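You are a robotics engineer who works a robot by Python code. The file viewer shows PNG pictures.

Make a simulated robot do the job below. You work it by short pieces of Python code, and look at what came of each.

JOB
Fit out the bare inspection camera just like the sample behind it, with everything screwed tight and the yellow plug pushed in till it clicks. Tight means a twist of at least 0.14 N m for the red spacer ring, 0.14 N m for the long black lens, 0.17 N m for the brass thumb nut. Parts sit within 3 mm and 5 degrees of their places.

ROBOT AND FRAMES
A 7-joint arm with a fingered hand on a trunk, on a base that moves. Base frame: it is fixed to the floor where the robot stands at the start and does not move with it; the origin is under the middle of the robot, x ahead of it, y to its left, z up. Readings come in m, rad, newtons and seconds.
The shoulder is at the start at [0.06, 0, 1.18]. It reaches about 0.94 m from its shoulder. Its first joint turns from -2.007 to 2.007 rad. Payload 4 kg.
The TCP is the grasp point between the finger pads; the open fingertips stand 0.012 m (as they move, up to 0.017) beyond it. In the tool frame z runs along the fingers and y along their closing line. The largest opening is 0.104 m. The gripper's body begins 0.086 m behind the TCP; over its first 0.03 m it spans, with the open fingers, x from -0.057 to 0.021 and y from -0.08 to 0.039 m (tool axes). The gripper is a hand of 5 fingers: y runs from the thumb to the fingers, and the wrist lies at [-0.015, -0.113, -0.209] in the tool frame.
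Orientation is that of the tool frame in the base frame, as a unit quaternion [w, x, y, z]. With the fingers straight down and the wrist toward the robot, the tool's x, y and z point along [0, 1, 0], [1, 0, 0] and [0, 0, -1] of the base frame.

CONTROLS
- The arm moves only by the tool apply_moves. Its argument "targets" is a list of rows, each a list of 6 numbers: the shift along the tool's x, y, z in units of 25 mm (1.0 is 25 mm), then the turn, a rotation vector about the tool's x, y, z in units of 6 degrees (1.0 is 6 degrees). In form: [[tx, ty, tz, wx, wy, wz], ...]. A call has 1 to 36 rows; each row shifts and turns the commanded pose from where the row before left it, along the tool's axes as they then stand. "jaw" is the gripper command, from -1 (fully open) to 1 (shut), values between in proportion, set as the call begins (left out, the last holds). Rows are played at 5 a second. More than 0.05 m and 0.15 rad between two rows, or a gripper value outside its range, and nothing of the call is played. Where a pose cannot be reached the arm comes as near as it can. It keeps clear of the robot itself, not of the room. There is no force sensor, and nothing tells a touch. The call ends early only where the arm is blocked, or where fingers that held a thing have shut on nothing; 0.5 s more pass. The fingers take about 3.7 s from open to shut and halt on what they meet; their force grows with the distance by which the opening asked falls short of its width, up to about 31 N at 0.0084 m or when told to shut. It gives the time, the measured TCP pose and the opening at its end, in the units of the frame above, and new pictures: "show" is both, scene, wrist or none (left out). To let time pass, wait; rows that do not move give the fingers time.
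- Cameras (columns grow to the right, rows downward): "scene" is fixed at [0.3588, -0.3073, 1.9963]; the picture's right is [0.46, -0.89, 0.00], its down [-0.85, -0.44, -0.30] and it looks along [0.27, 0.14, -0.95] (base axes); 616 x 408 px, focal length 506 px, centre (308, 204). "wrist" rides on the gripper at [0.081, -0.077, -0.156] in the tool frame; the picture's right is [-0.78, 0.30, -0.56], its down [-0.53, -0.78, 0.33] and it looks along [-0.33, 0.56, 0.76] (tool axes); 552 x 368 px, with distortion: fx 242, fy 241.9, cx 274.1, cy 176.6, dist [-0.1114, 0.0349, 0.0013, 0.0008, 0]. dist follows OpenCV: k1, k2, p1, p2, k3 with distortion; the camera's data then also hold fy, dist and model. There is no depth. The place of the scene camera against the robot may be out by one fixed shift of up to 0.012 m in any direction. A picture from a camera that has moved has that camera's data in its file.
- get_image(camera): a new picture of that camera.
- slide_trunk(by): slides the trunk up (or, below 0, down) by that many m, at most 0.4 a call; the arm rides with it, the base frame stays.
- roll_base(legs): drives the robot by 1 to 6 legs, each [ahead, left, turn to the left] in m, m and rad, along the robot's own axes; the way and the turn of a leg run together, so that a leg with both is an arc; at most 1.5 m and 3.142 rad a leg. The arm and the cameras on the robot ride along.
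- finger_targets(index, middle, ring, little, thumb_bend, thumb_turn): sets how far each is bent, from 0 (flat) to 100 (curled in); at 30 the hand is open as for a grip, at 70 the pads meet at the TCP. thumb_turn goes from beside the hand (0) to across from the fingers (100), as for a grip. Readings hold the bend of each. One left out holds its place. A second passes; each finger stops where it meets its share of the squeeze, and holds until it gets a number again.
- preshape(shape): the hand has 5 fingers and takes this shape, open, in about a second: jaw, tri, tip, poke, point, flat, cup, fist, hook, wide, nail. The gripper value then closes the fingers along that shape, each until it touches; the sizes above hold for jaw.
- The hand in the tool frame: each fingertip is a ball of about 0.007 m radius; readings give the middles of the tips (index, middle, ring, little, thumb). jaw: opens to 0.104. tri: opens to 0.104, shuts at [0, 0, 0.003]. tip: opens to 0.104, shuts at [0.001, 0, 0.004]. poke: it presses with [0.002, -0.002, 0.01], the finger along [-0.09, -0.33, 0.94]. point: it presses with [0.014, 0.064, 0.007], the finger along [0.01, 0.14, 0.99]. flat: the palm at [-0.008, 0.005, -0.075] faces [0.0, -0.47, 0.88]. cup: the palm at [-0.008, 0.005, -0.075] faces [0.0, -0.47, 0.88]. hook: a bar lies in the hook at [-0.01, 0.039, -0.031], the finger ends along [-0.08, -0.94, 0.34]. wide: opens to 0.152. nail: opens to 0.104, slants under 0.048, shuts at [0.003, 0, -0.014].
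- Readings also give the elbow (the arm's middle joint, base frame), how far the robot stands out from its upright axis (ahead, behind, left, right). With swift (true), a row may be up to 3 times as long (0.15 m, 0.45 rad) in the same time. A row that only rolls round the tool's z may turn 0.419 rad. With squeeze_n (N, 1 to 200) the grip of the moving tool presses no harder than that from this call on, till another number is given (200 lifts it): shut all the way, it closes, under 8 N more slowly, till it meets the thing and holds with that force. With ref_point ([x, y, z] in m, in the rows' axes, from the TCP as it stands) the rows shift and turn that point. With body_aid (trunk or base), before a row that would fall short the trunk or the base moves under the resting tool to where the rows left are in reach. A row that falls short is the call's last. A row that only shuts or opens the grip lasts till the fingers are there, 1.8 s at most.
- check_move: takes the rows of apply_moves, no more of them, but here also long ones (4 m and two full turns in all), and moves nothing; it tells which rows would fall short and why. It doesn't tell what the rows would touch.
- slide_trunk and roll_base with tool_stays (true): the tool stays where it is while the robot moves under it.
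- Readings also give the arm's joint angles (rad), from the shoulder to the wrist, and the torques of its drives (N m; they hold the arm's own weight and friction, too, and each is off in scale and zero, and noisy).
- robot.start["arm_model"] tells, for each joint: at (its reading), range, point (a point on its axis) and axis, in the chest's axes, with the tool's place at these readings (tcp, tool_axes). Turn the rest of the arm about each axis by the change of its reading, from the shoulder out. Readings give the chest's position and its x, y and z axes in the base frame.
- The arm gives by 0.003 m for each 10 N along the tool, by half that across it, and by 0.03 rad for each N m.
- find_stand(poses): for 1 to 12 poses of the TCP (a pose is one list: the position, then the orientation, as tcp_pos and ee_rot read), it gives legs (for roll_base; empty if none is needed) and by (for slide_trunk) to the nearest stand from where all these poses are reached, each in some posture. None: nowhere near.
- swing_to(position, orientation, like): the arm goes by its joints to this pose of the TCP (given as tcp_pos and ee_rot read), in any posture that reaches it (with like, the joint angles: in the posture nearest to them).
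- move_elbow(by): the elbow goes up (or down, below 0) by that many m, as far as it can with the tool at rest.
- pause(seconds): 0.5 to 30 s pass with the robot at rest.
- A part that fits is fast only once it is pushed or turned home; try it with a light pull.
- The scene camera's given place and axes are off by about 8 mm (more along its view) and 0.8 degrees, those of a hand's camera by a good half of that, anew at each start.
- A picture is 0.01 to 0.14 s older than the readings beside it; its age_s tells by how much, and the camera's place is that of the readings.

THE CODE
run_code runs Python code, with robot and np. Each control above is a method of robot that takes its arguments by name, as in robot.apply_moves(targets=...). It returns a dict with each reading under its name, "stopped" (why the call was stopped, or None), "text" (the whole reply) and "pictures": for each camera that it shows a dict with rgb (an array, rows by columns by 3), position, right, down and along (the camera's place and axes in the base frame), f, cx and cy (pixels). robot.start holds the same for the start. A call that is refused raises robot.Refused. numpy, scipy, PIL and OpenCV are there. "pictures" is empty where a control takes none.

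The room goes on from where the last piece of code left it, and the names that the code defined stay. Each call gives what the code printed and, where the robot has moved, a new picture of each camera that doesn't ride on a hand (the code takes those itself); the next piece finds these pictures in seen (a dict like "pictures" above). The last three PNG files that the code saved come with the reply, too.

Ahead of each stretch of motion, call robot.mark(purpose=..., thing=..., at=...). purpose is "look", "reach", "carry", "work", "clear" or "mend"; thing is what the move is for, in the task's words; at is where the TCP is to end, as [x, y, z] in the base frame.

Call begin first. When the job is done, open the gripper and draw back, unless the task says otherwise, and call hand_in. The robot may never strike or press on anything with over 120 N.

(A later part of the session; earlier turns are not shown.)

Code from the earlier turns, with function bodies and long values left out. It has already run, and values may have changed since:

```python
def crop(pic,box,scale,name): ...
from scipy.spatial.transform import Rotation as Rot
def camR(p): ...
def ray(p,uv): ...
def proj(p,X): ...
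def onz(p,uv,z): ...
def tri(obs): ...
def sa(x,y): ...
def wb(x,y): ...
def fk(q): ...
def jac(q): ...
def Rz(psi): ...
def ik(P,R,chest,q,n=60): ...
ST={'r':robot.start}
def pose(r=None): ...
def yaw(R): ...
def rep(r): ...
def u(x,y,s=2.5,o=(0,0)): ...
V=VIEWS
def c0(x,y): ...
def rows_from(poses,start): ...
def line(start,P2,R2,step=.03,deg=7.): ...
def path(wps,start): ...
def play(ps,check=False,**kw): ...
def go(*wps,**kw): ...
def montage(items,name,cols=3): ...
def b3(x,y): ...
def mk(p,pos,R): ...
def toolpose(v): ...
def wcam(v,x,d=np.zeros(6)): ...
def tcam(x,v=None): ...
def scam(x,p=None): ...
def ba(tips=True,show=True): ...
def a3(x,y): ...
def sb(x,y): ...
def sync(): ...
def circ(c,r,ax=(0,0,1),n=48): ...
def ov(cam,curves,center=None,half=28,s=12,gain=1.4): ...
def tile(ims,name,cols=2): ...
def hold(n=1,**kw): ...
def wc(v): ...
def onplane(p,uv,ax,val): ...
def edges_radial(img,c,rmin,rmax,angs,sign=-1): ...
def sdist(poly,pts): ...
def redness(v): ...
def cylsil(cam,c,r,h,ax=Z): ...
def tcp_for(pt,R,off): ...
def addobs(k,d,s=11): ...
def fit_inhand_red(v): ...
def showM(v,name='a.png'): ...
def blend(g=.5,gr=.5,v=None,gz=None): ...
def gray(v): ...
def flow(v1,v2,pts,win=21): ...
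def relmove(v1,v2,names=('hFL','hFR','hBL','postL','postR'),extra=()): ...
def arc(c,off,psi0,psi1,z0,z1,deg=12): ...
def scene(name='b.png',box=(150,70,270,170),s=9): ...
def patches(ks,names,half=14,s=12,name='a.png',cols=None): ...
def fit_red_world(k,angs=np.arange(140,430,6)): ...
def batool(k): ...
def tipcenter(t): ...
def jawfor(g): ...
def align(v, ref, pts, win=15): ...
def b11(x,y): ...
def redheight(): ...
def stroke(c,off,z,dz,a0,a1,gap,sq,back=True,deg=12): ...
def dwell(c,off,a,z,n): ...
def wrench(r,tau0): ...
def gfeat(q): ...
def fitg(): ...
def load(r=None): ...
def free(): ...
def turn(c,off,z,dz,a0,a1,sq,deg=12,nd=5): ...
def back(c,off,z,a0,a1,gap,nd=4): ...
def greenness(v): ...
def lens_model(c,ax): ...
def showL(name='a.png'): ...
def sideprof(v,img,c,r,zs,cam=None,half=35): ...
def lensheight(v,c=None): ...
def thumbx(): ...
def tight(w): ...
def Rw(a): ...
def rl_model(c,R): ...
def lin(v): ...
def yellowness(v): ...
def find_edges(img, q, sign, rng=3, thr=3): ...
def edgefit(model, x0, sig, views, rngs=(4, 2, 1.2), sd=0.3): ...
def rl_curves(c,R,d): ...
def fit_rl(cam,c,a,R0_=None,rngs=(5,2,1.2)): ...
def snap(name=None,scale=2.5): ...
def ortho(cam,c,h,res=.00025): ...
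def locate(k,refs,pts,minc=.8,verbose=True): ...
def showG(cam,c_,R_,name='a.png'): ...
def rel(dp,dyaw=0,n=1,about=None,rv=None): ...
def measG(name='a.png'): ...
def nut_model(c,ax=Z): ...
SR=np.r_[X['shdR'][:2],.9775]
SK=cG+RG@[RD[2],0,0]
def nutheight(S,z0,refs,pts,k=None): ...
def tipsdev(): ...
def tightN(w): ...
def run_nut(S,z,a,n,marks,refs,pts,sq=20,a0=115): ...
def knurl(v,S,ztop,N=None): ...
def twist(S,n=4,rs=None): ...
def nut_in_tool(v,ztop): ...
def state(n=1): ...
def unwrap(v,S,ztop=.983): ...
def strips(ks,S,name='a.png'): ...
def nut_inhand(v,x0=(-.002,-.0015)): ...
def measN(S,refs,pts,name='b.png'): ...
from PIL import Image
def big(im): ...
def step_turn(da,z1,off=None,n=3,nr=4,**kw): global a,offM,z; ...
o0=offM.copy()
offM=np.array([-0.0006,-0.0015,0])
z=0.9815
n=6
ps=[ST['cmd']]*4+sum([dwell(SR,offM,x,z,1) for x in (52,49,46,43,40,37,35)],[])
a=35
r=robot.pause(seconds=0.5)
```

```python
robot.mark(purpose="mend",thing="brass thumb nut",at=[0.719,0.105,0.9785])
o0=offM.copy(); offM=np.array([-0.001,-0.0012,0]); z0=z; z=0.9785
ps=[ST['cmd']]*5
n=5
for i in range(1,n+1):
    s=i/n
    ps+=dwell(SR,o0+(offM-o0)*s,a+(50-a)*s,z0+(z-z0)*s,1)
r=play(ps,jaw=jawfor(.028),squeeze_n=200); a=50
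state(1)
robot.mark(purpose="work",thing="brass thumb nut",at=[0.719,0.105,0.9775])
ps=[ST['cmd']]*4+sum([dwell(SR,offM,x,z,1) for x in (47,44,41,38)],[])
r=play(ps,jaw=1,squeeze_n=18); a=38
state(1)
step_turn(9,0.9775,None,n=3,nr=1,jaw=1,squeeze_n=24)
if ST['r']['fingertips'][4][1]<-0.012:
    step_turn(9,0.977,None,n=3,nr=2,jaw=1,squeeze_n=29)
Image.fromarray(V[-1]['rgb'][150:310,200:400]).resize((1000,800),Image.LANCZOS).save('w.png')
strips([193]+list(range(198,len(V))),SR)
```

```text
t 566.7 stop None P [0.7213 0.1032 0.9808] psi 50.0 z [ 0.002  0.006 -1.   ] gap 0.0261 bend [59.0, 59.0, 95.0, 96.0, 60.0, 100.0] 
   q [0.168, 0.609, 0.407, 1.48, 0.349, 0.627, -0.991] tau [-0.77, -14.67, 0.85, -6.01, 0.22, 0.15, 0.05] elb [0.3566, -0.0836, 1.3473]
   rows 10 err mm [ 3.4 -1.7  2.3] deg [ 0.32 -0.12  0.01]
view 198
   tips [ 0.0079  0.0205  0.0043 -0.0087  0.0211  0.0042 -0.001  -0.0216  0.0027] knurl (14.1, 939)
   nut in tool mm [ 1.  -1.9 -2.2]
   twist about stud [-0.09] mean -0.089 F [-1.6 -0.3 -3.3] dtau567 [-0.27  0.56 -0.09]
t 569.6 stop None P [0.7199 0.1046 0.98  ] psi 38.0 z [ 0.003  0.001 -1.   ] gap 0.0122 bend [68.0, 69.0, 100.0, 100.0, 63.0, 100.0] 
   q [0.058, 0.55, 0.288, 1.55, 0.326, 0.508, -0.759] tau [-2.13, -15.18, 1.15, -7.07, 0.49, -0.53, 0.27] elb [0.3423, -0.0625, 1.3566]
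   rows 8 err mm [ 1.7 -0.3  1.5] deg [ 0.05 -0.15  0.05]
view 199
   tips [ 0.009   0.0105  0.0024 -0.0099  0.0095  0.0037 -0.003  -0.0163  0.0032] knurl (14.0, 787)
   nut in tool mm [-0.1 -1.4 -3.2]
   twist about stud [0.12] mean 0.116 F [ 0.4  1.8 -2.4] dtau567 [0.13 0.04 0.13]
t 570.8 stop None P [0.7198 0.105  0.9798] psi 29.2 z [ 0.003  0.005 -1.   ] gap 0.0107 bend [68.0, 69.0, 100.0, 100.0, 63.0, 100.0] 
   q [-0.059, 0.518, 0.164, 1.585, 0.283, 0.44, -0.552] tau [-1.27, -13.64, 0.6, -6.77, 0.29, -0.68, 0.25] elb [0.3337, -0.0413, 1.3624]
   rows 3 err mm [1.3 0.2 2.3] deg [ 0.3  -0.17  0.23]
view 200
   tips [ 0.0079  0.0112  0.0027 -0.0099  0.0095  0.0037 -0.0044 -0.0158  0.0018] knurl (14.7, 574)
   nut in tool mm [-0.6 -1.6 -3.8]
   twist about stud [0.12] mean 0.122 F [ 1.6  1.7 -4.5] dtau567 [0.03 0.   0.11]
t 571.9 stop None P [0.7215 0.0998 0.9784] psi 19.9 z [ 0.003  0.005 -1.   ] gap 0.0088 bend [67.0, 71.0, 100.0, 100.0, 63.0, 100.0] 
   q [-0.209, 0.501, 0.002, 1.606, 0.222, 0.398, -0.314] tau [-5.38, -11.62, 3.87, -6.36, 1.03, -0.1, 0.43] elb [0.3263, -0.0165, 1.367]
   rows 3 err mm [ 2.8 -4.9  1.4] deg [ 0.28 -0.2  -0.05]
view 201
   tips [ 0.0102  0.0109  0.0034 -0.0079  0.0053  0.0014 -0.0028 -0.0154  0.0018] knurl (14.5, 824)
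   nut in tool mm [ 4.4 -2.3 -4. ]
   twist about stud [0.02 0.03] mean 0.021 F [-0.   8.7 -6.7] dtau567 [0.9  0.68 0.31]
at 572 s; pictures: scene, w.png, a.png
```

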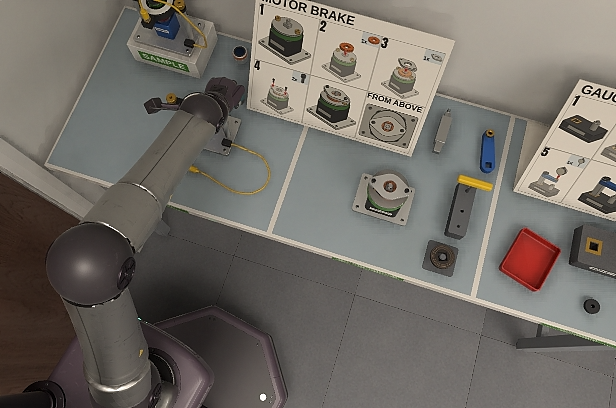

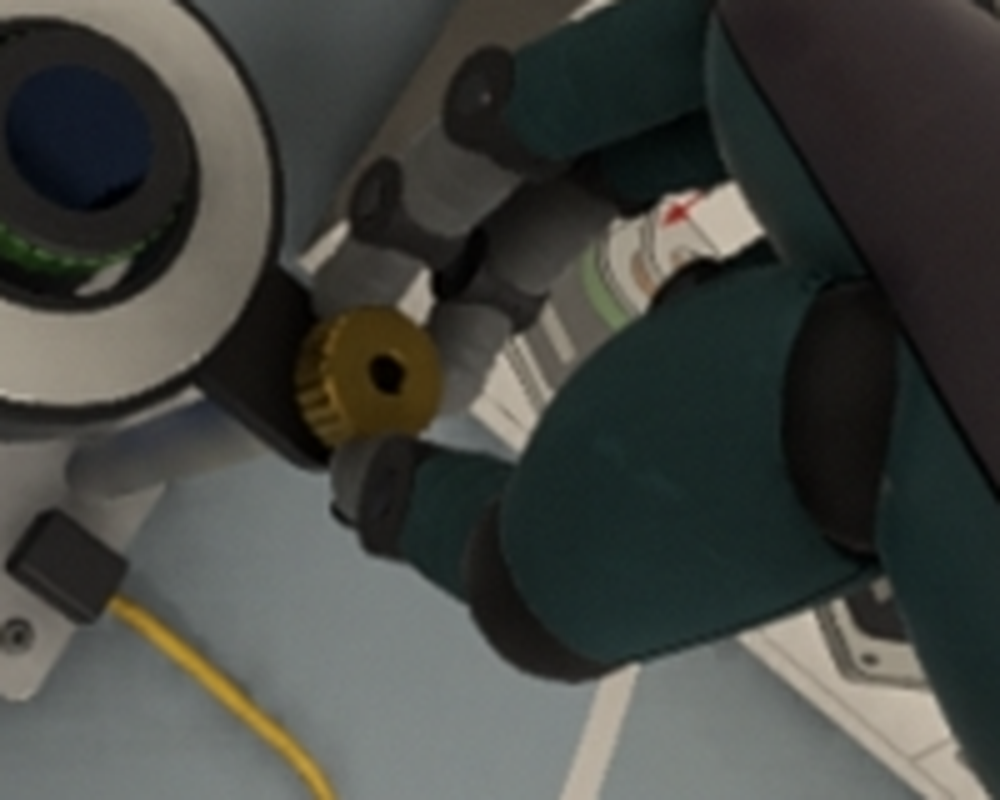

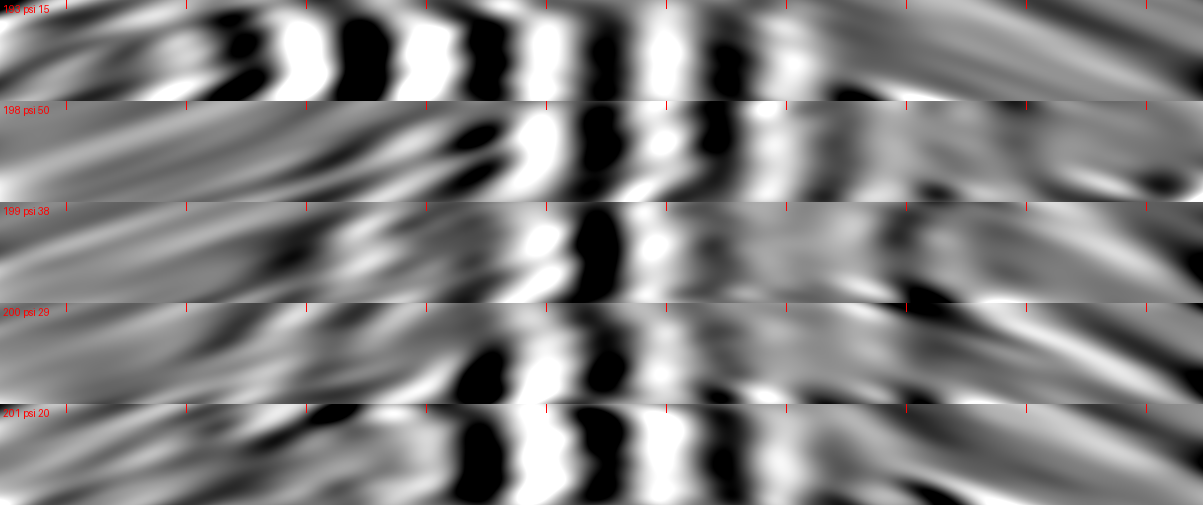

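```python
robot.mark(purpose="mend",thing="brass thumb nut",at=[0.718,0.106,0.9805])
o0=offM.copy(); offM=np.array([-0.0025,-0.0015,0]); z0=z; z=0.9805
ps=[ST['cmd']]*3
n=5
for i in range(1,n+1):
    s=i/n
    ps+=dwell(SR,o0+(offM-o0)*s,a+(55-a)*s,z0+(z-z0)*s,1)
r=play(ps,jaw=jawfor(.028),squeeze_n=200); a=55
state(1)
robot.mark(purpose="work",thing="brass thumb nut",at=[0.718,0.106,0.9805])
ps=[ST['cmd']]*4+sum([dwell(SR,offM,x,z,1) for x in (52,49,46)],[])
r=play(ps,jaw=1,squeeze_n=17); a=46
state(1)
Image.fromarray(V[-1]['rgb'][150:310,200:400]).resize((1000,800),Image.LANCZOS).save('w.png')
```

```text
t 575.1 stop None P [0.7195 0.107  0.9807] psi 54.6 z [-0.001  0.003 -1.   ] gap 0.0276 bend [60.0, 59.0, 95.0, 96.0, 60.0, 100.0] 
   q [0.195, 0.632, 0.452, 1.452, 0.328, 0.681, -1.051] tau [-0.09, -16.36, 2.02, -8.14, 0.64, -0.34, 0.13] elb [0.3655, -0.0924, 1.3452]
   rows 8 err mm [2.8 1.  0.2] deg [ 0.14  0.07 -0.38]
view 202
   tips [ 0.0097  0.0209  0.004  -0.009   0.0208  0.0042  0.0003 -0.0226  0.002 ] knurl (14.9, 334)
   nut in tool mm [-2.2 -2.2 -1.9]
   twist about stud [-0.03] mean -0.029 F [-0.1  0.3  0.4] dtau567 [ 0.1   0.04 -0.01]
t 578.1 stop None P [0.7198 0.1075 0.9797] psi 46.0 z [-0.006  0.002 -1.   ] gap 0.0125 bend [70.0, 67.0, 100.0, 100.0, 62.0, 100.0] 
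   q [0.138, 0.59, 0.384, 1.501, 0.325, 0.592, -0.895] tau [0.65, -17.16, -0.18, -8.68, 0.12, -1.19, 0.15] elb [0.3542, -0.0757, 1.3502]
   rows 7 err mm [ 2.6  1.3 -0.8] deg [ 0.13  0.32 -0.05]
view 203
   tips [ 0.0098  0.008   0.0029 -0.009   0.0101  0.0043 -0.0012 -0.0184  0.0028] knurl (0.2, 600)
   nut in tool mm [-2.1 -3.1 -2.7]
   twist about stud [0.19] mean 0.186 F [ 2.2 -2.1  0.2] dtau567 [-0.32 -0.69  0.03]
at 578 s; pictures: scene, w.png
```

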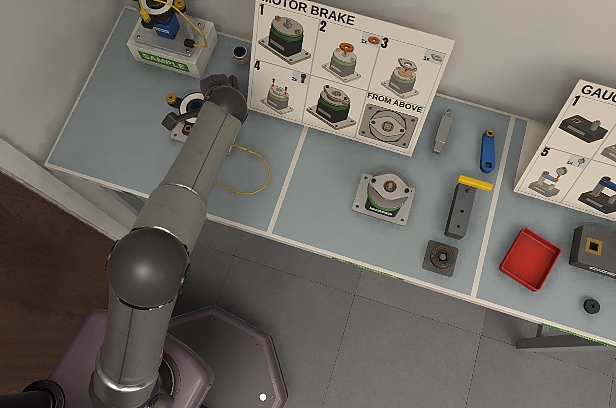

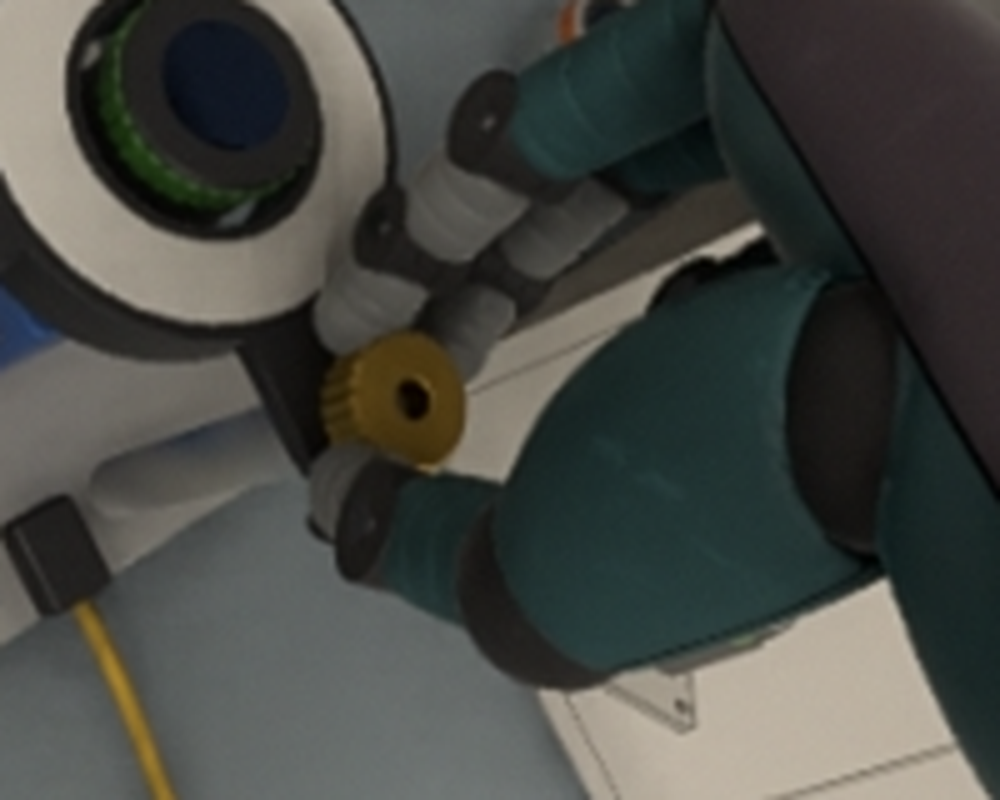

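```python
step_turn(10,0.9805,[-0.0013,-0.0015,0],n=3,nr=3,jaw=1,squeeze_n=25)
Image.fromarray(V[-1]['rgb'][150:310,200:400]).resize((1000,800),Image.LANCZOS).save('w.png')
strips([193,201,203,len(V)-1],SR)
```

```text
t 579.3 stop None P [0.7202 0.1051 0.9794] psi 35.8 z [ 0.     0.004 -1.   ] gap 0.0097 bend [68.0, 70.0, 100.0, 100.0, 62.0, 100.0] 
   q [0.04, 0.541, 0.274, 1.555, 0.297, 0.492, -0.693] tau [-0.49, -16.48, 0.48, -9.25, 0.39, -0.92, 0.18] elb [0.3428, -0.057, 1.36]
   rows 3 err mm [ 1.8 -0.2 -1.1] deg [ 0.26 -0.   -0.16]
view 204
   tips [ 0.0063  0.0102  0.0041 -0.0103  0.0073  0.0034 -0.0014 -0.0172  0.0011] knurl (14.9, 990)
   nut in tool mm [ 0.3 -2.9 -2.9]
   twist about stud [ 0.05  0.05 -0.02] mean 0.025 F [-1.7  1.3  2.5] dtau567 [0.31 0.18 0.11]
at 580 s; pictures: scene, w.png, a.png
```

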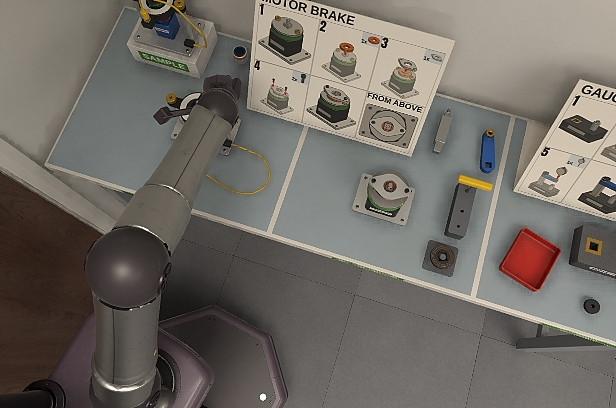

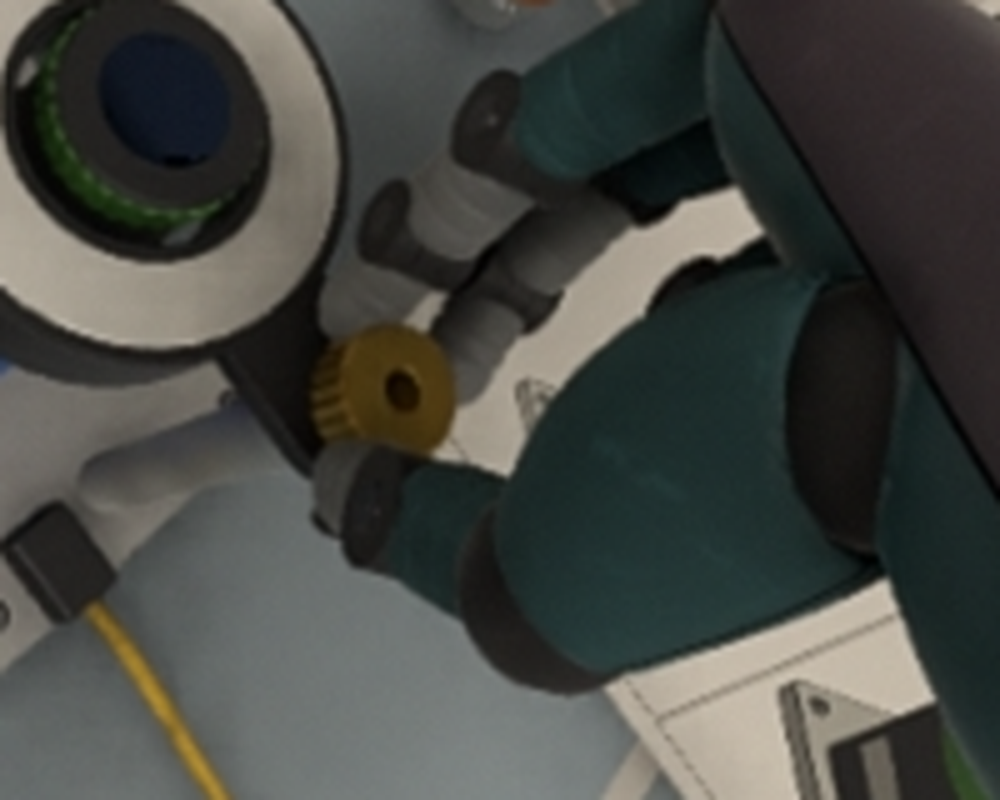

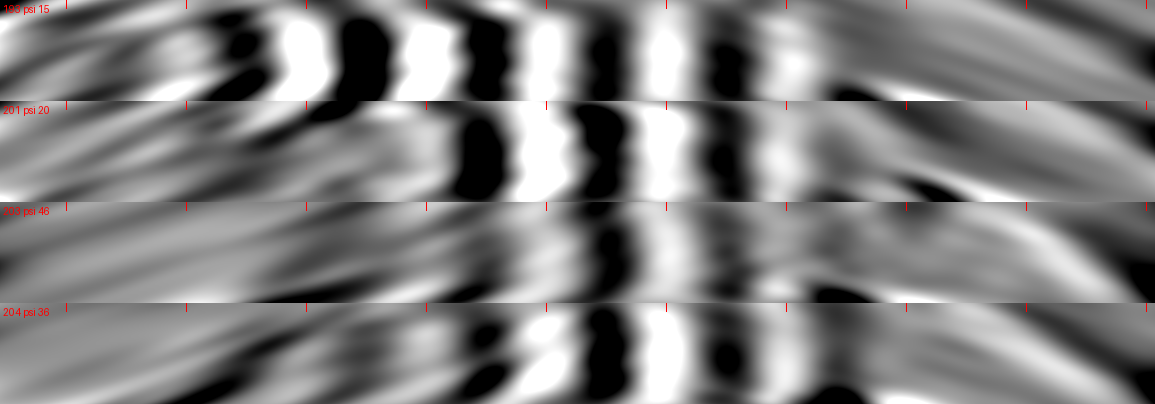

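```python
step_turn(12,0.9805,[-0.0028,-0.0015,0],n=4,nr=3,jaw=1,squeeze_n=200)
Image.fromarray(V[-1]['rgb'][150:310,200:400]).resize((1000,800),Image.LANCZOS).save('w.png')
strips([193,201,204,len(V)-1],SR)
```

```text
t 581.4 stop None P [0.7203 0.105  0.9803] psi 24.1 z [ 0.002 -0.004 -1.   ] gap 0.0081 bend [69.0, 69.0, 100.0, 100.0, 62.0, 100.0] 
   q [-0.141, 0.503, 0.084, 1.597, 0.222, 0.417, -0.396] tau [-3.04, -16.38, 2.04, -7.74, 0.7, -0.63, 0.38] elb [0.3282, -0.0286, 1.3684]
   rows 4 err mm [ 2.1 -1.5 -0.2] deg [-0.22 -0.13  0.08]
view 205
   tips [ 0.0092  0.0075  0.0037 -0.0086  0.0097  0.0029 -0.0031 -0.0173  0.0025] knurl (14.1, 833)
   nut in tool mm [ 0.1 -2.7 -2.9]
   twist about stud [0.08 0.02 0.02] mean 0.039 F [-1.2  4.5  0.5] dtau567 [0.63 0.19 0.22]
at 582 s; pictures: scene, w.png, a.png
```

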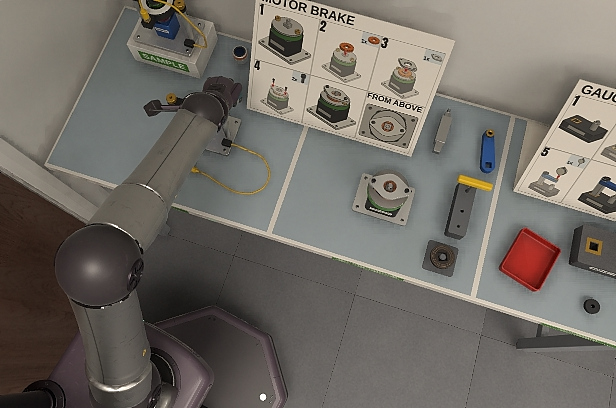

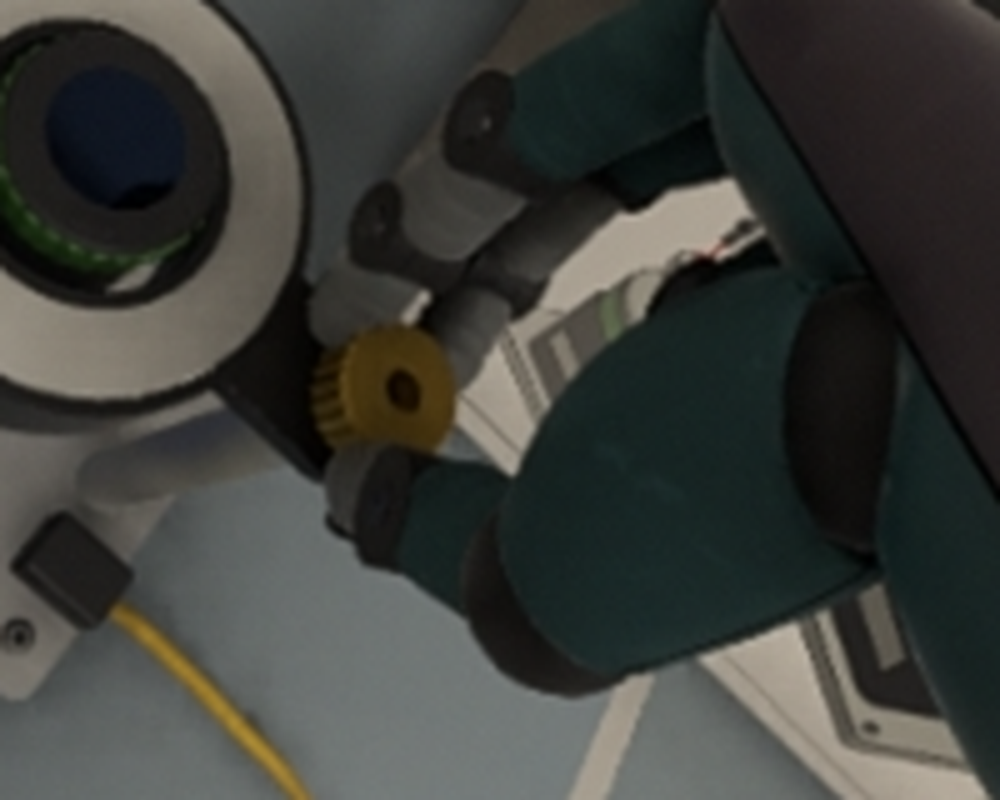

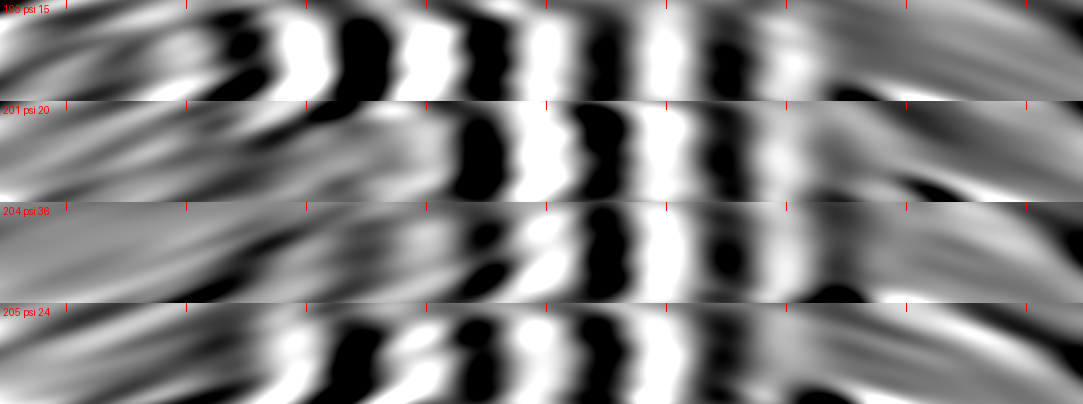

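```python
step_turn(2,0.9805,[0.0004,-0.0015,0],n=2,nr=2)
Image.fromarray(V[-1]['rgb'][150:310,200:400]).resize((1000,800),Image.LANCZOS).save('w.png')
strips([193,204,205,len(V)-1],SR)
```

```text
t 584.0 stop None P [0.7195 0.1049 0.9803] psi 22.4 z [-0.002  0.001 -1.   ] gap 0.0086 bend [68.0, 70.0, 100.0, 100.0, 61.0, 100.0] 
   q [-0.159, 0.501, 0.059, 1.597, 0.216, 0.415, -0.356] tau [2.67, -15.44, -2.54, -8.52, -0.22, -1.0, 0.1] elb [0.3274, -0.0243, 1.3656]
   rows 2 err mm [ 0.   1.4 -0.2] deg [0.06 0.1  0.43]
view 206
   tips [ 0.0075  0.0085  0.0044 -0.009   0.0087  0.0027  0.0029 -0.0172  0.0018] knurl (10.3, 789)
   nut in tool mm [ 0.4 -2.6 -2.5]
   twist about stud [0.17 0.16] mean 0.164 F [ 0.7 -3.4  0.3] dtau567 [-0.38 -0.22 -0.01]
at 584 s; pictures: scene, w.png, a.png
```

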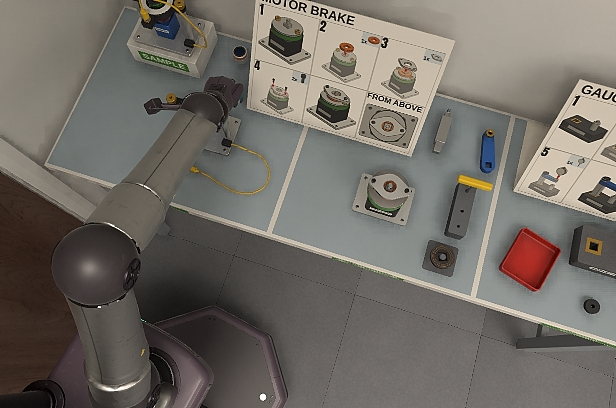

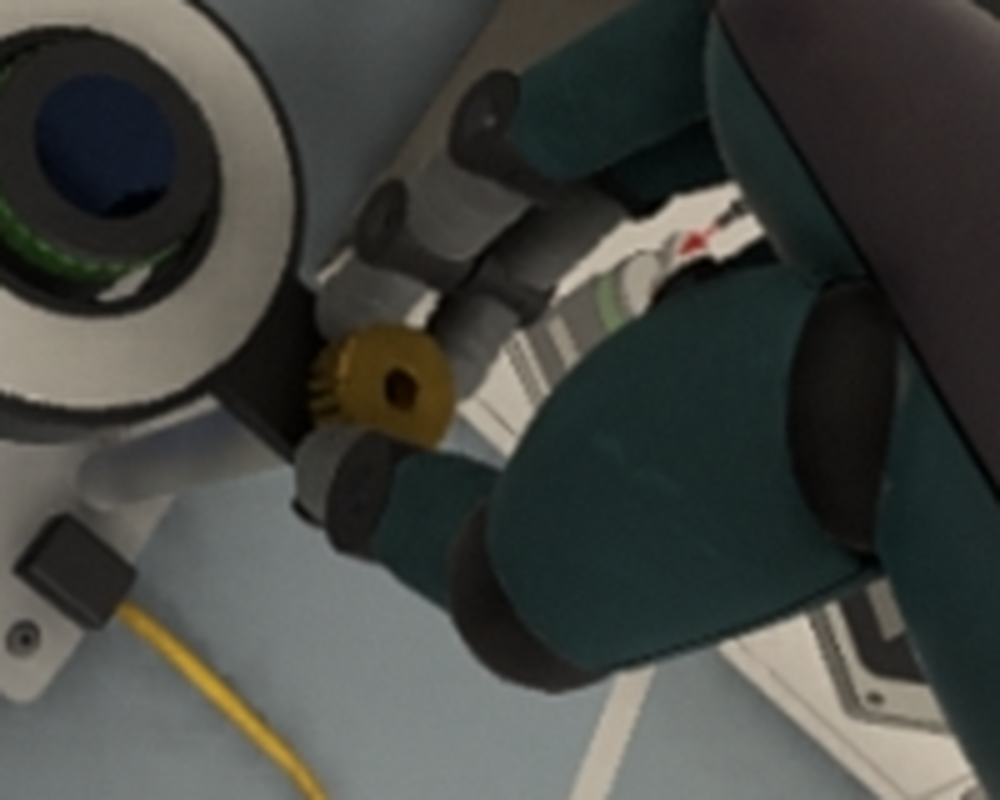

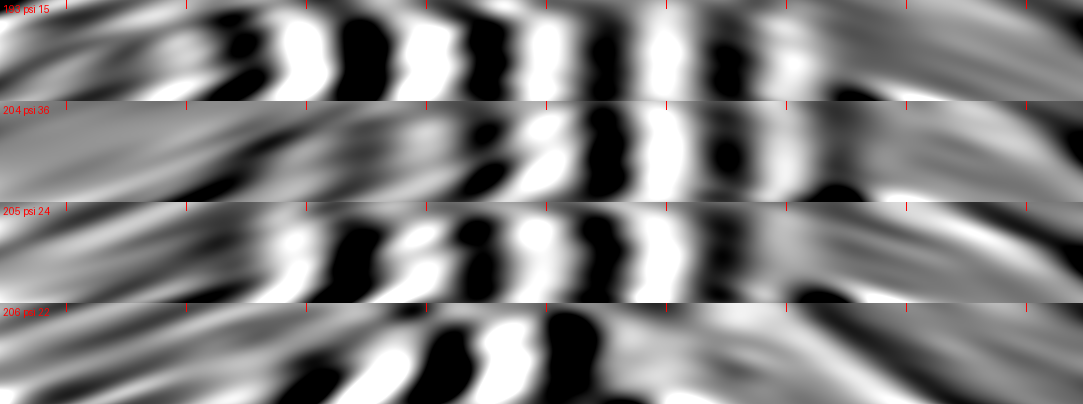

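```python
step_turn(10,0.9802,[0.0006,-0.0015,0],n=3,nr=3)
Image.fromarray(V[-1]['rgb'][150:310,200:400]).resize((1000,800),Image.LANCZOS).save('w.png')
strips([193,205,206,len(V)-1],SR)
```

```text
t 585.8 stop None P [0.7222 0.098  0.98  ] psi 12.2 z [ 0.001  0.004 -1.   ] gap 0.0077 bend [66.0, 71.0, 100.0, 100.0, 60.0, 100.0] 
   q [-0.342, 0.494, -0.141, 1.614, 0.138, 0.391, -0.08] tau [-1.72, -16.26, -0.43, -8.5, 0.21, -0.84, 0.22] elb [0.3153, 0.0055, 1.3705]
   rows 3 err mm [ 2.7 -5.1 -0.2] deg [ 0.25 -0.06  0.18]
view 207
   tips [ 0.0089  0.0106  0.0037 -0.0071  0.0046  0.0023  0.0031 -0.018   0.0019] knurl (8.4, 432)
   nut in tool mm [ 5.4 -3.5 -3.2]
   twist about stud [ 0.02  0.01 -0.05] mean -0.006 F [0.2 1.2 1. ] dtau567 [ 0.13 -0.2   0.07]
at 587 s; pictures: scene, w.png, a.png
```

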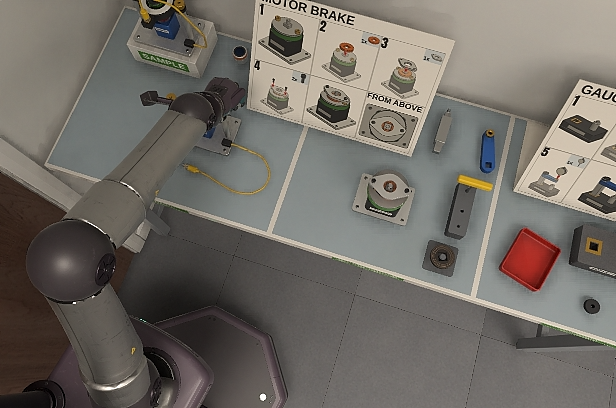

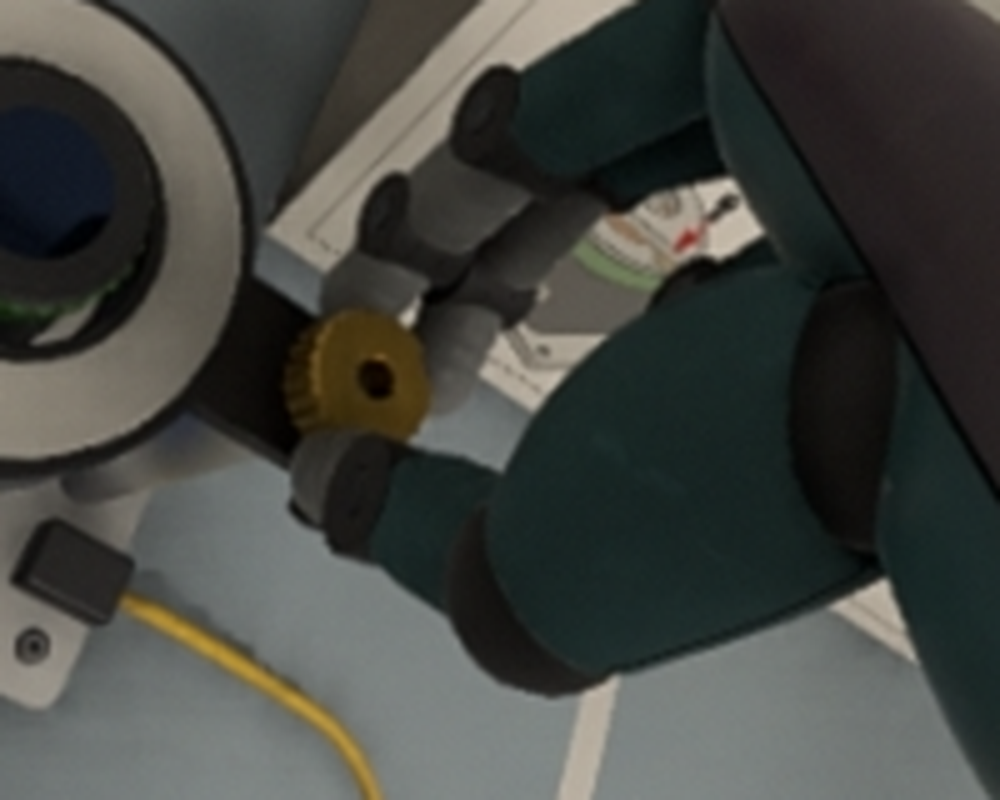

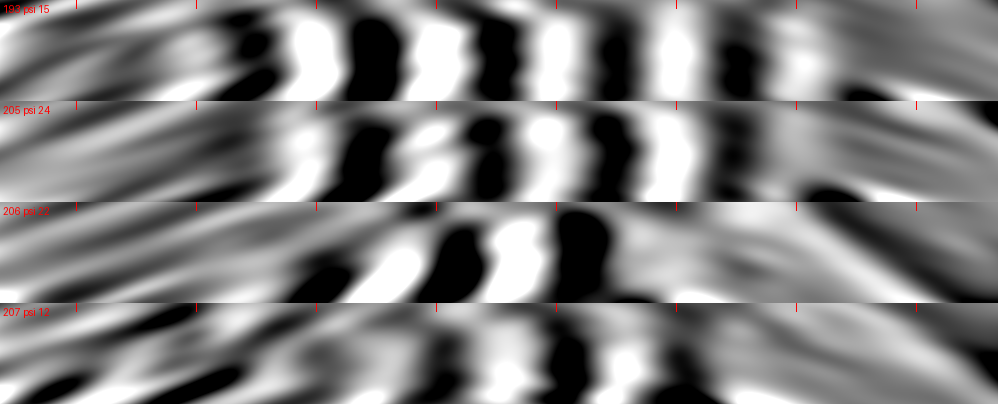

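```python
c0=np.array([0.60,0.135,0.858])
good=[]
for k,v in enumerate(V):
    try:
        c=wc(v); p=np.ravel(proj(c,c0))
    except Exception as e: 
        continue
    d=np.array(c['position'])-c0
    if 30<p[0]<522 and 25<p[1]<343 and np.dot(-d,c['along'])>0:
        good.append(k); print(k,np.round(p),np.round(np.linalg.norm(d),3),np.round(d/np.linalg.norm(d),2),end=' | ')
```

```text
0 [100. 119.] 0.51 [-0.41 -0.32  0.85] | 1 [101. 171.] 0.466 [-0.28 -0.22  0.93] | 2 [ 99. 137.] 0.357 [-0.37 -0.29  0.88] | 3 [186. 300.] 0.352 [-0.13  0.23  0.97] | 8 [116. 257.] 0.274 [-0.   -0.07  1.  ] | 9 [112. 257.] 0.236 [ 0.01 -0.06  1.  ] | 10 [112. 256.] 0.23 [ 0.02 -0.07  1.  ] | 11 [112. 256.] 0.229 [ 0.01 -0.07  1.  ] | 13 [299. 323.] 0.295 [0.42 0.47 0.78] | 14 [299. 323.] 0.295 [0.43 0.47 0.78] | 15 [112. 254.] 0.229 [ 0.01 -0.08  1.  ] | 16 [111. 255.] 0.228 [ 0.02 -0.07  1.  ] | 17 [300. 322.] 0.294 [0.42 0.47 0.77] | 18 [111. 254.] 0.228 [ 0.01 -0.08  1.  ] | 19 [113. 254.] 0.227 [ 0.01 -0.08  1.  ] | 20 [301. 321.] 0.293 [0.43 0.47 0.77] | 21 [112. 256.] 0.226 [ 0.01 -0.08  1.  ] | 22 [300. 321.] 0.293 [0.42 0.47 0.77] | 23 [115. 255.] 0.229 [ 0.   -0.08  1.  ] | 24 [301. 321.] 0.295 [0.43 0.48 0.77] | 25 [114. 255.] 0.229 [ 0.01 -0.07  1.  ] | 26 [300. 323.] 0.296 [0.43 0.47 0.77] | 27 [110. 254.] 0.229 [ 0.02 -0.07  1.  ] | 28 [299. 322.] 0.294 [0.43 0.47 0.77] | 29 [113. 256.] 0.229 [ 0.01 -0.07  1.  ] | 30 [300. 321.] 0.295 [0.43 0.47 0.77] | 31 [112. 256.] 0.23 [ 0.02 -0.07  1.  ] | 32 [300. 324.] 0.295 [0.42 0.47 0.77] | 33 [114. 256.] 0.228 [ 0.01 -0.07  1.  ] | 34 [300. 324.] 0.294 [0.43 0.47 0.77] | 35 [114. 257.] 0.228 [ 0.   -0.06  1.  ] | 36 [115. 256.] 0.228 [ 0.01 -0.07  1.  ] | 37 [119. 280.] 0.227 [-0.02  0.01  1.  ] | 38 [127. 305.] 0.228 [-0.03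  0.09  1.  ] | 39 [128. 284.] 0.301 [-0.04  0.03  1.  ] | 40 [161. 126.] 0.277 [-0.21 -0.5   0.84] | 41 [169.  97.] 0.239 [-0.25 -0.57  0.78] | 42 [169.  97.] 0.239 [-0.25 -0.57  0.78] | 43 [144. 182.] 0.296 [ 0.22 -0.26  0.94] | 44 [149. 177.] 0.287 [ 0.22 -0.29  0.93] | 45 [148. 177.] 0.286 [ 0.22 -0.28  0.93] | 46 [148. 177.] 0.286 [ 0.22 -0.28  0.93] | 47 [281. 319.] 0.325 [0.38 0.43 0.82] | 48 [148. 178.] 0.285 [ 0.22 -0.29  0.93] | 49 [281. 318.] 0.325 [0.38 0.43 0.82] | 50 [150. 177.] 0.285 [ 0.22 -0.29  0.93] | 51 [282. 318.] 0.326 [0.39 0.43 0.82] | 52 [150. 177.] 0.286 [ 0.22 -0.29  0.93] | 53 [282. 318.] 0.325 [0.38 0.43 0.82] | 54 [148. 178.] 0.286 [ 0.22 -0.28  0.93] | 55 [151. 336.] 0.273 [-0.01  0.23  0.97] | 56 [281. 318.] 0.325 [0.38 0.43 0.82] | 57 [147. 175.] 0.283 [ 0.22 -0.28  0.93] | 58 [118. 279.] 0.266 [-0.02  0.01  1.  ] | 60 [281. 318.] 0.324 [0.38 0.43 0.82] | 61 [148. 178.] 0.284 [ 0.22 -0.28  0.93] | 62 [118. 280.] 0.265 [-0.02  0.01  1.  ] | 65 [192. 342.] 0.325 [0.12 0.33 0.94] | 69 [120. 290.] 0.293 [-0.03  0.04  1.  ] | 70 [117. 292.] 0.281 [-0.02  0.05  1.  ] | 71 [118. 292.] 0.276 [-0.02  0.05  1.  ] | 72 [118. 292.] 0.272 [-0.02  0.05  1.  ] | 73 [120. 292.] 0.263 [-0.03  0.05  1.  ] | 74 [124. 297.] 0.303 [-0.04  0.07  1.  ] | 78 [102. 222.] 0.305 [ 0.17 -0.08  0.98] | 79 [101. 223.] 0.296 [ 0.17 -0.08  0.98] | 80 [101. 222.] 0.291 [ 0.18 -0.08  0.98] | 81 [100. 221.] 0.289 [ 0.18 -0.08  0.98] | 82 [287. 318.] 0.353 [0.21 0.56 0.8 ] | 83 [101. 219.] 0.287 [ 0.18 -0.07  0.98] | 84 [298. 295.] 0.359 [0.3  0.55 0.78] | 85 [100. 220.] 0.29 [ 0.18 -0.07  0.98] | 86 [296. 294.] 0.359 [0.29 0.54 0.79] | 87 [100. 219.] 0.289 [ 0.18 -0.08  0.98] | 88 [296. 294.] 0.36 [0.29 0.55 0.78] | 89 [102. 220.] 0.289 [ 0.18 -0.08  0.98] | 91 [299. 295.]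 0.36 [0.29 0.55 0.78] | 92 [100. 218.] 0.289 [ 0.19 -0.08  0.98] | 94 [297. 295.] 0.361 [0.29 0.55 0.78] | 95 [101. 220.] 0.288 [ 0.18 -0.08  0.98] | 97 [299. 294.] 0.36 [0.29 0.55 0.78] | 98 [103. 219.] 0.289 [ 0.18 -0.08  0.98] | 100 [299. 294.] 0.36 [0.3  0.55 0.78] | 101 [102. 219.] 0.289 [ 0.18 -0.08  0.98] | 105 [274. 335.] 0.341 [0.16 0.55 0.82] | 106 [298. 295.] 0.357 [0.29 0.55 0.78] | 107 [ 99. 218.] 0.285 [ 0.19 -0.08  0.98] | 108 [104. 313.] 0.282 [-0.01  0.11  0.99] | 112 [267. 338.] 0.336 [0.14 0.54 0.83] | 113 [273. 331.] 0.339 [0.16 0.55 0.82] | 114 [277. 334.] 0.345 [0.17 0.56 0.81] | 115 [277. 334.] 0.345 [0.17 0.56 0.81] | 116 [278. 333.] 0.345 [0.17 0.56 0.81] | 117 [286. 324.] 0.351 [0.21 0.56 0.8 ] | 118 [291. 316.] 0.353 [0.23 0.56 0.79] | 119 [295. 308.] 0.357 [0.26 0.56 0.79] | 124 [277. 334.] 0.344 [0.16 0.55 0.82] | 125 [285. 326.] 0.348 [0.2  0.56 0.8 ] | 126 [291. 314.] 0.352 [0.23 0.56 0.79] | 127 [297. 307.] 0.356 [0.28 0.56 0.78] | 128 [296. 302.] 0.355 [0.27 0.56 0.78] | 129 [273. 300.] 0.382 [0.24 0.5  0.83] | 135 [180. 160.] 0.334 [ 0.21 -0.41  0.89] | 136 [181. 158.] 0.329 [ 0.21 -0.41  0.89] | 137 [183. 156.] 0.329 [ 0.21 -0.42  0.88] | 138 [184. 156.] 0.327 [ 0.21 -0.42  0.88] | 139 [184. 157.] 0.323 [ 0.21 -0.43  0.88] | 141 [182. 155.] 0.324 [ 0.22 -0.42  0.88] | 143 [183. 155.] 0.322 [ 0.22 -0.43  0.88] | 145 [183. 154.] 0.322 [ 0.23 -0.43  0.88] | 147 [180. 154.] 0.321 [ 0.23 -0.42  0.88] | 149 [181. 154.] 0.32 [ 0.23 -0.42  0.88] | 151 [181. 154.] 0.318 [ 0.22 -0.43  0.88] | 153 [180. 154.] 0.318 [ 0.22 -0.42  0.88] | 155 [183. 155.] 0.318 [ 0.22 -0.43  0.88] | 159 [118. 322.] 0.282 [0.08 0.12 0.99] | 160 [122. 321.] 0.282 [0.07 0.13 0.99] | 161 [133. 343.] 0.285 [0.12 0.18 0.98] | 162 [106. 299.] 0.28 [0.04 0.05 1.  ] | 163 [112.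 310.] 0.281 [0.06 0.08 0.99] | 164 [117. 321.] 0.283 [0.09 0.11 0.99] | 171 [101. 278.] 0.278 [ 0.02 -0.01  1.  ] | 172 [101. 278.] 0.279 [ 0.03 -0.01  1.  ] | 173 [105. 299.] 0.279 [0.05 0.04 1.  ] | 174 [113. 316.] 0.281 [0.07 0.09 0.99] | 175 [113. 316.] 0.281 [0.07 0.09 0.99] | 176 [123. 331.] 0.282 [0.1  0.14 0.99] | 177 [125. 326.] 0.283 [0.09 0.13 0.99] | 178 [137. 338.] 0.287 [0.12 0.17 0.98] | 182 [104. 278.] 0.279 [ 0.02 -0.01  1.  ] | 183 [108. 300.] 0.281 [0.04 0.05 1.  ] | 184 [100. 279.] 0.276 [ 0.03 -0.01  1.  ] | 185 [112. 313.] 0.278 [0.07 0.09 0.99] | 186 [125. 332.] 0.282 [0.1  0.15 0.98] | 187 [104. 278.] 0.279 [ 0.02 -0.01  1.  ] | 188 [121. 329.] 0.284 [0.09 0.13 0.99] | 189 [110. 211.] 0.287 [ 0.03 -0.22  0.97] | 190 [102. 258.] 0.28 [ 0.02 -0.07  1.  ] | 191 [101. 280.] 0.28 [ 0.03 -0.01  1.  ] | 192 [101. 294.] 0.279 [0.05 0.02 1.  ] | 193 [114. 321.] 0.282 [0.08 0.11 0.99] | 194 [104. 232.] 0.283 [ 0.02 -0.16  0.99] | 195 [102. 279.] 0.28 [ 0.03 -0.01  1.  ] | 196 [105. 301.] 0.281 [0.05 0.05 1.  ] | 197 [ 98. 307.] 0.28 [0.07 0.05 1.  ] | 198 [ 98. 243.] 0.28 [ 0.02 -0.13  0.99] | 199 [ 99. 270.] 0.277 [ 0.02 -0.04  1.  ] | 200 [103. 291.] 0.277 [0.04 0.02 1.  ] | 201 [106. 310.] 0.278 [0.07 0.07 1.  ] | 202 [103. 234.] 0.282 [ 0.02 -0.15  0.99] | 203 [102. 255.] 0.279 [ 0.02 -0.09  1.  ] | 204 [ 99. 277.] 0.278 [ 0.03 -0.02  1.  ] | 205 [106. 303.] 0.278 [0.05 0.06 1.  ] | 206 [108. 307.] 0.279 [0.06 0.07 1.  ] | 207 [114. 326.] 0.281 [0.1  0.11 0.99] |
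at 587 s; pictures: none, as the robot has not moved
```

```python
from PIL import ImageDraw
from scipy.ndimage import map_coordinates
def ortho(ks,zz,xr,yr,res=0.0002,grid=0.01):
    xs=np.arange(xr[1],xr[0],-res); ys=np.arange(yr[1],yr[0],-res)
    YY,XX=np.meshgrid(ys,xs)
    acc=0
    for k in ks:
        v=V[k]; p=proj(wc(v),np.c_[XX.ravel(),YY.ravel(),np.full(XX.size,zz)])
        acc=acc+np.stack([map_coordinates(v['rgb'][...,c].astype(float),[p[:,1],p[:,0]],order=3) for c in range(3)],-1).reshape(XX.shape+(3,))
    im=Image.fromarray(np.clip(acc/len(ks)*1.4,0,255).astype(np.uint8)); d=ImageDraw.Draw(im)
    for x in np.arange(np.ceil(xr[0]/grid)*grid,xr[1],grid):
        for y in np.arange(np.ceil(yr[0]/grid)*grid,yr[1],grid):
            px=(yr[1]-y)/res; py=(xr[1]-x)/res
            d.line([px-2,py,px+2,py],fill='red'); d.line([px,py-2,px,py+2],fill='red')
        d.text((1,(xr[1]-x)/res),'%.2f'%x,fill='white')
    for y in np.arange(np.ceil(yr[0]/grid)*grid,yr[1],grid): d.text(((yr[1]-y)/res,1),'%.2f'%y,fill='white')
    return im
xr=(0.575,0.625); yr=(0.09,0.18)
ims=[ortho(ks,0.858,xr,yr,0.00015) for ks in ([9,10,11,15,16,18,19,21,23,25,27,29,31,33,35,36],[40,41,42],[13,17,20,22,24,26,28,30,32,34],[135,137,139,141,143,145,147,149,151],[182,184,187,189,190,191,194,195,198,199,202,203,204],[84,86,88,91,94,97,100])]
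tile(ims,'a.png',2)
ortho([135,137,139,141,143,145,147,149,151],0.853,(0.53,0.78),(-0.08,0.25),0.0004,0.02).save('b.png')
```

```text
at 587 s; pictures: a.png, b.png
```

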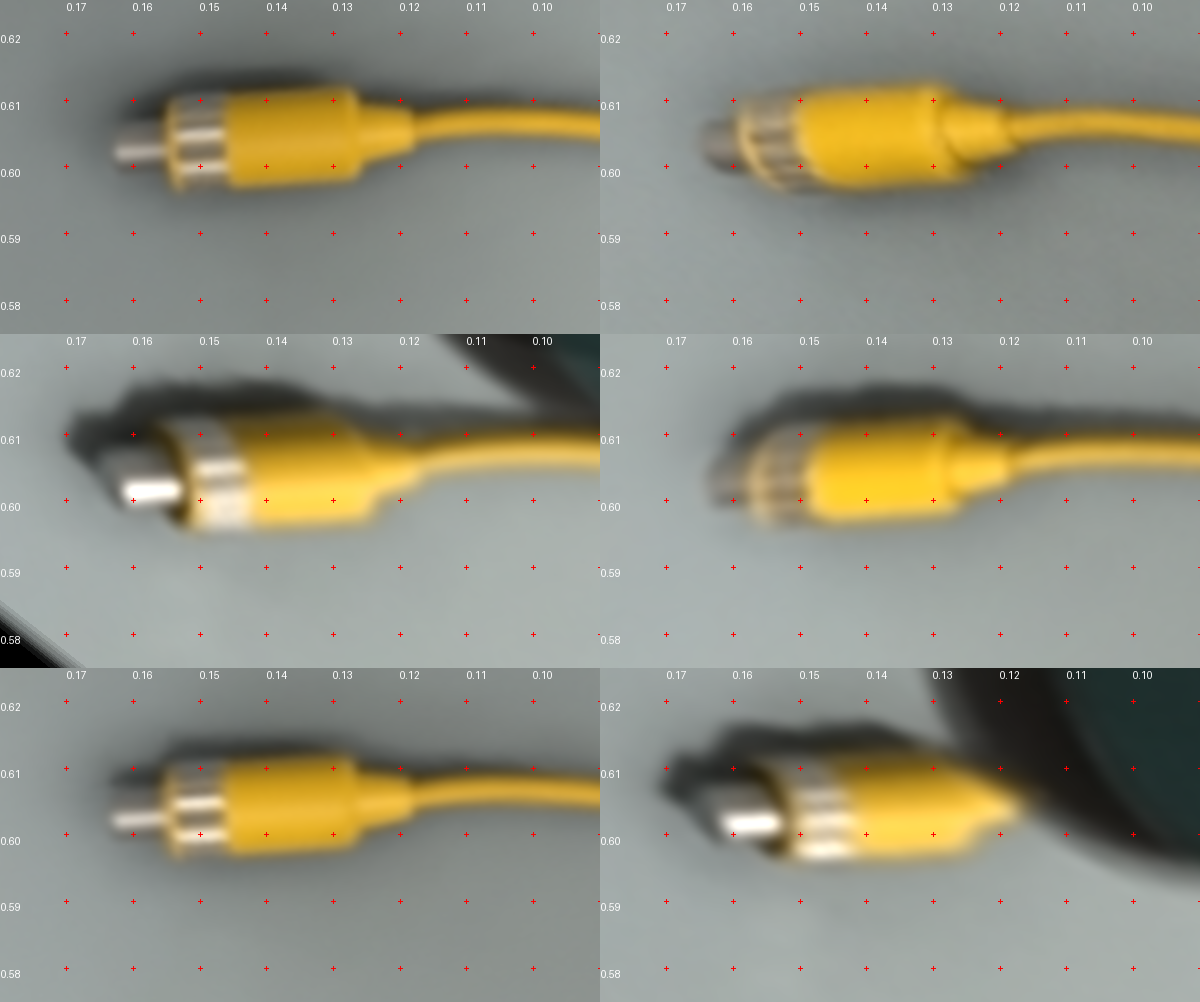

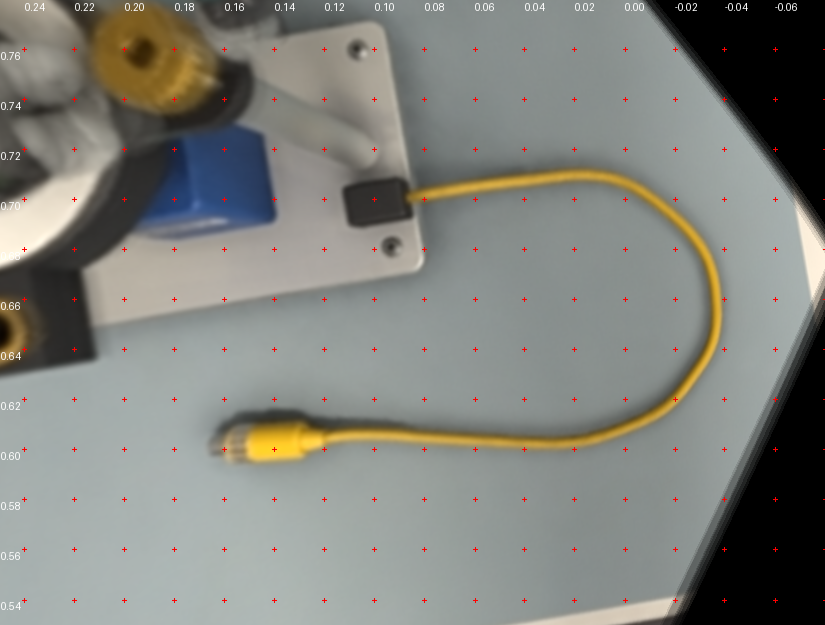

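```python
xr=(0.63,0.69); yr=(0.12,0.185)
ims=[ortho(ks,0.968,xr,yr,0.00015) for ks in ([182,184,187,191,195,199,204],[135,137,139,141,143,145,147,149,151],[84,86,88,91,94,97,100],[140,142,144,146,148,150],[79,80,81,83,85,87,89],[189,194,198,202])]
for im in ims:
    d=ImageDraw.Draw(im)
    px=(yr[1]-SK[1])/0.00015; py=(xr[1]-SK[0])/0.00015; rr=0.0044/0.00015
    d.ellipse([px-rr,py-rr,px+rr,py+rr],outline='cyan')
tile(ims,'a.png',3)
for k in [182,135,84,140,79,189]: print(k,np.array(wc(V[k])['position'])-SK)
print(robot.start['arm_model'])
def Rins(al,tau=0):
    al=np.radians(al)
    zz=np.array([np.cos(al),np.sin(al),0]); xx=np.array([0,0,-1.]); yy=np.cross(zz,xx)
    return np.c_[xx,yy,zz]@Rot.from_rotvec([0,np.radians(tau),0]).as_matrix()
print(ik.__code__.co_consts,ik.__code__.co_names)
```

```text
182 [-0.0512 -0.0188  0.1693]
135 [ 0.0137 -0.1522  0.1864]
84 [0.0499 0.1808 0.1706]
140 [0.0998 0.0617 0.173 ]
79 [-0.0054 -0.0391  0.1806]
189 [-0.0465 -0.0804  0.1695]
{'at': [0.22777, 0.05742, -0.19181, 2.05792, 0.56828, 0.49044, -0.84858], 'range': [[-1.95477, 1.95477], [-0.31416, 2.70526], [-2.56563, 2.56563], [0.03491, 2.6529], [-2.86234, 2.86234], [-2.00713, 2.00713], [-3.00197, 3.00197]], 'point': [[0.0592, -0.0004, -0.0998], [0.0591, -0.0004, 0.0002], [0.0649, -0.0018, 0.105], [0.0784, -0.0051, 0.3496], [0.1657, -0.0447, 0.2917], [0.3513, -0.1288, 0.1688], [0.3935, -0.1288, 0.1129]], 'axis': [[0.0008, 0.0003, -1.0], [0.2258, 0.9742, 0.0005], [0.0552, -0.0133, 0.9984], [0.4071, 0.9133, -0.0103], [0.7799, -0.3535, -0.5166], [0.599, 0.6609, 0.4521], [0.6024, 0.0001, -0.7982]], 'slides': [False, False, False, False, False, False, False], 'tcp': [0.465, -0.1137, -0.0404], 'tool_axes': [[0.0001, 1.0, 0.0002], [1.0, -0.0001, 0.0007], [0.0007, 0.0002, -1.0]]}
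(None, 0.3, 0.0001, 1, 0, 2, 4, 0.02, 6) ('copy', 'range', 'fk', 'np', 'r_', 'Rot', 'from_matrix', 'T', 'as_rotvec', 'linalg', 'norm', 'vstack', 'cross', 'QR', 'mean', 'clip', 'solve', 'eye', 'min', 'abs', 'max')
at 587 s; pictures: a.png
```

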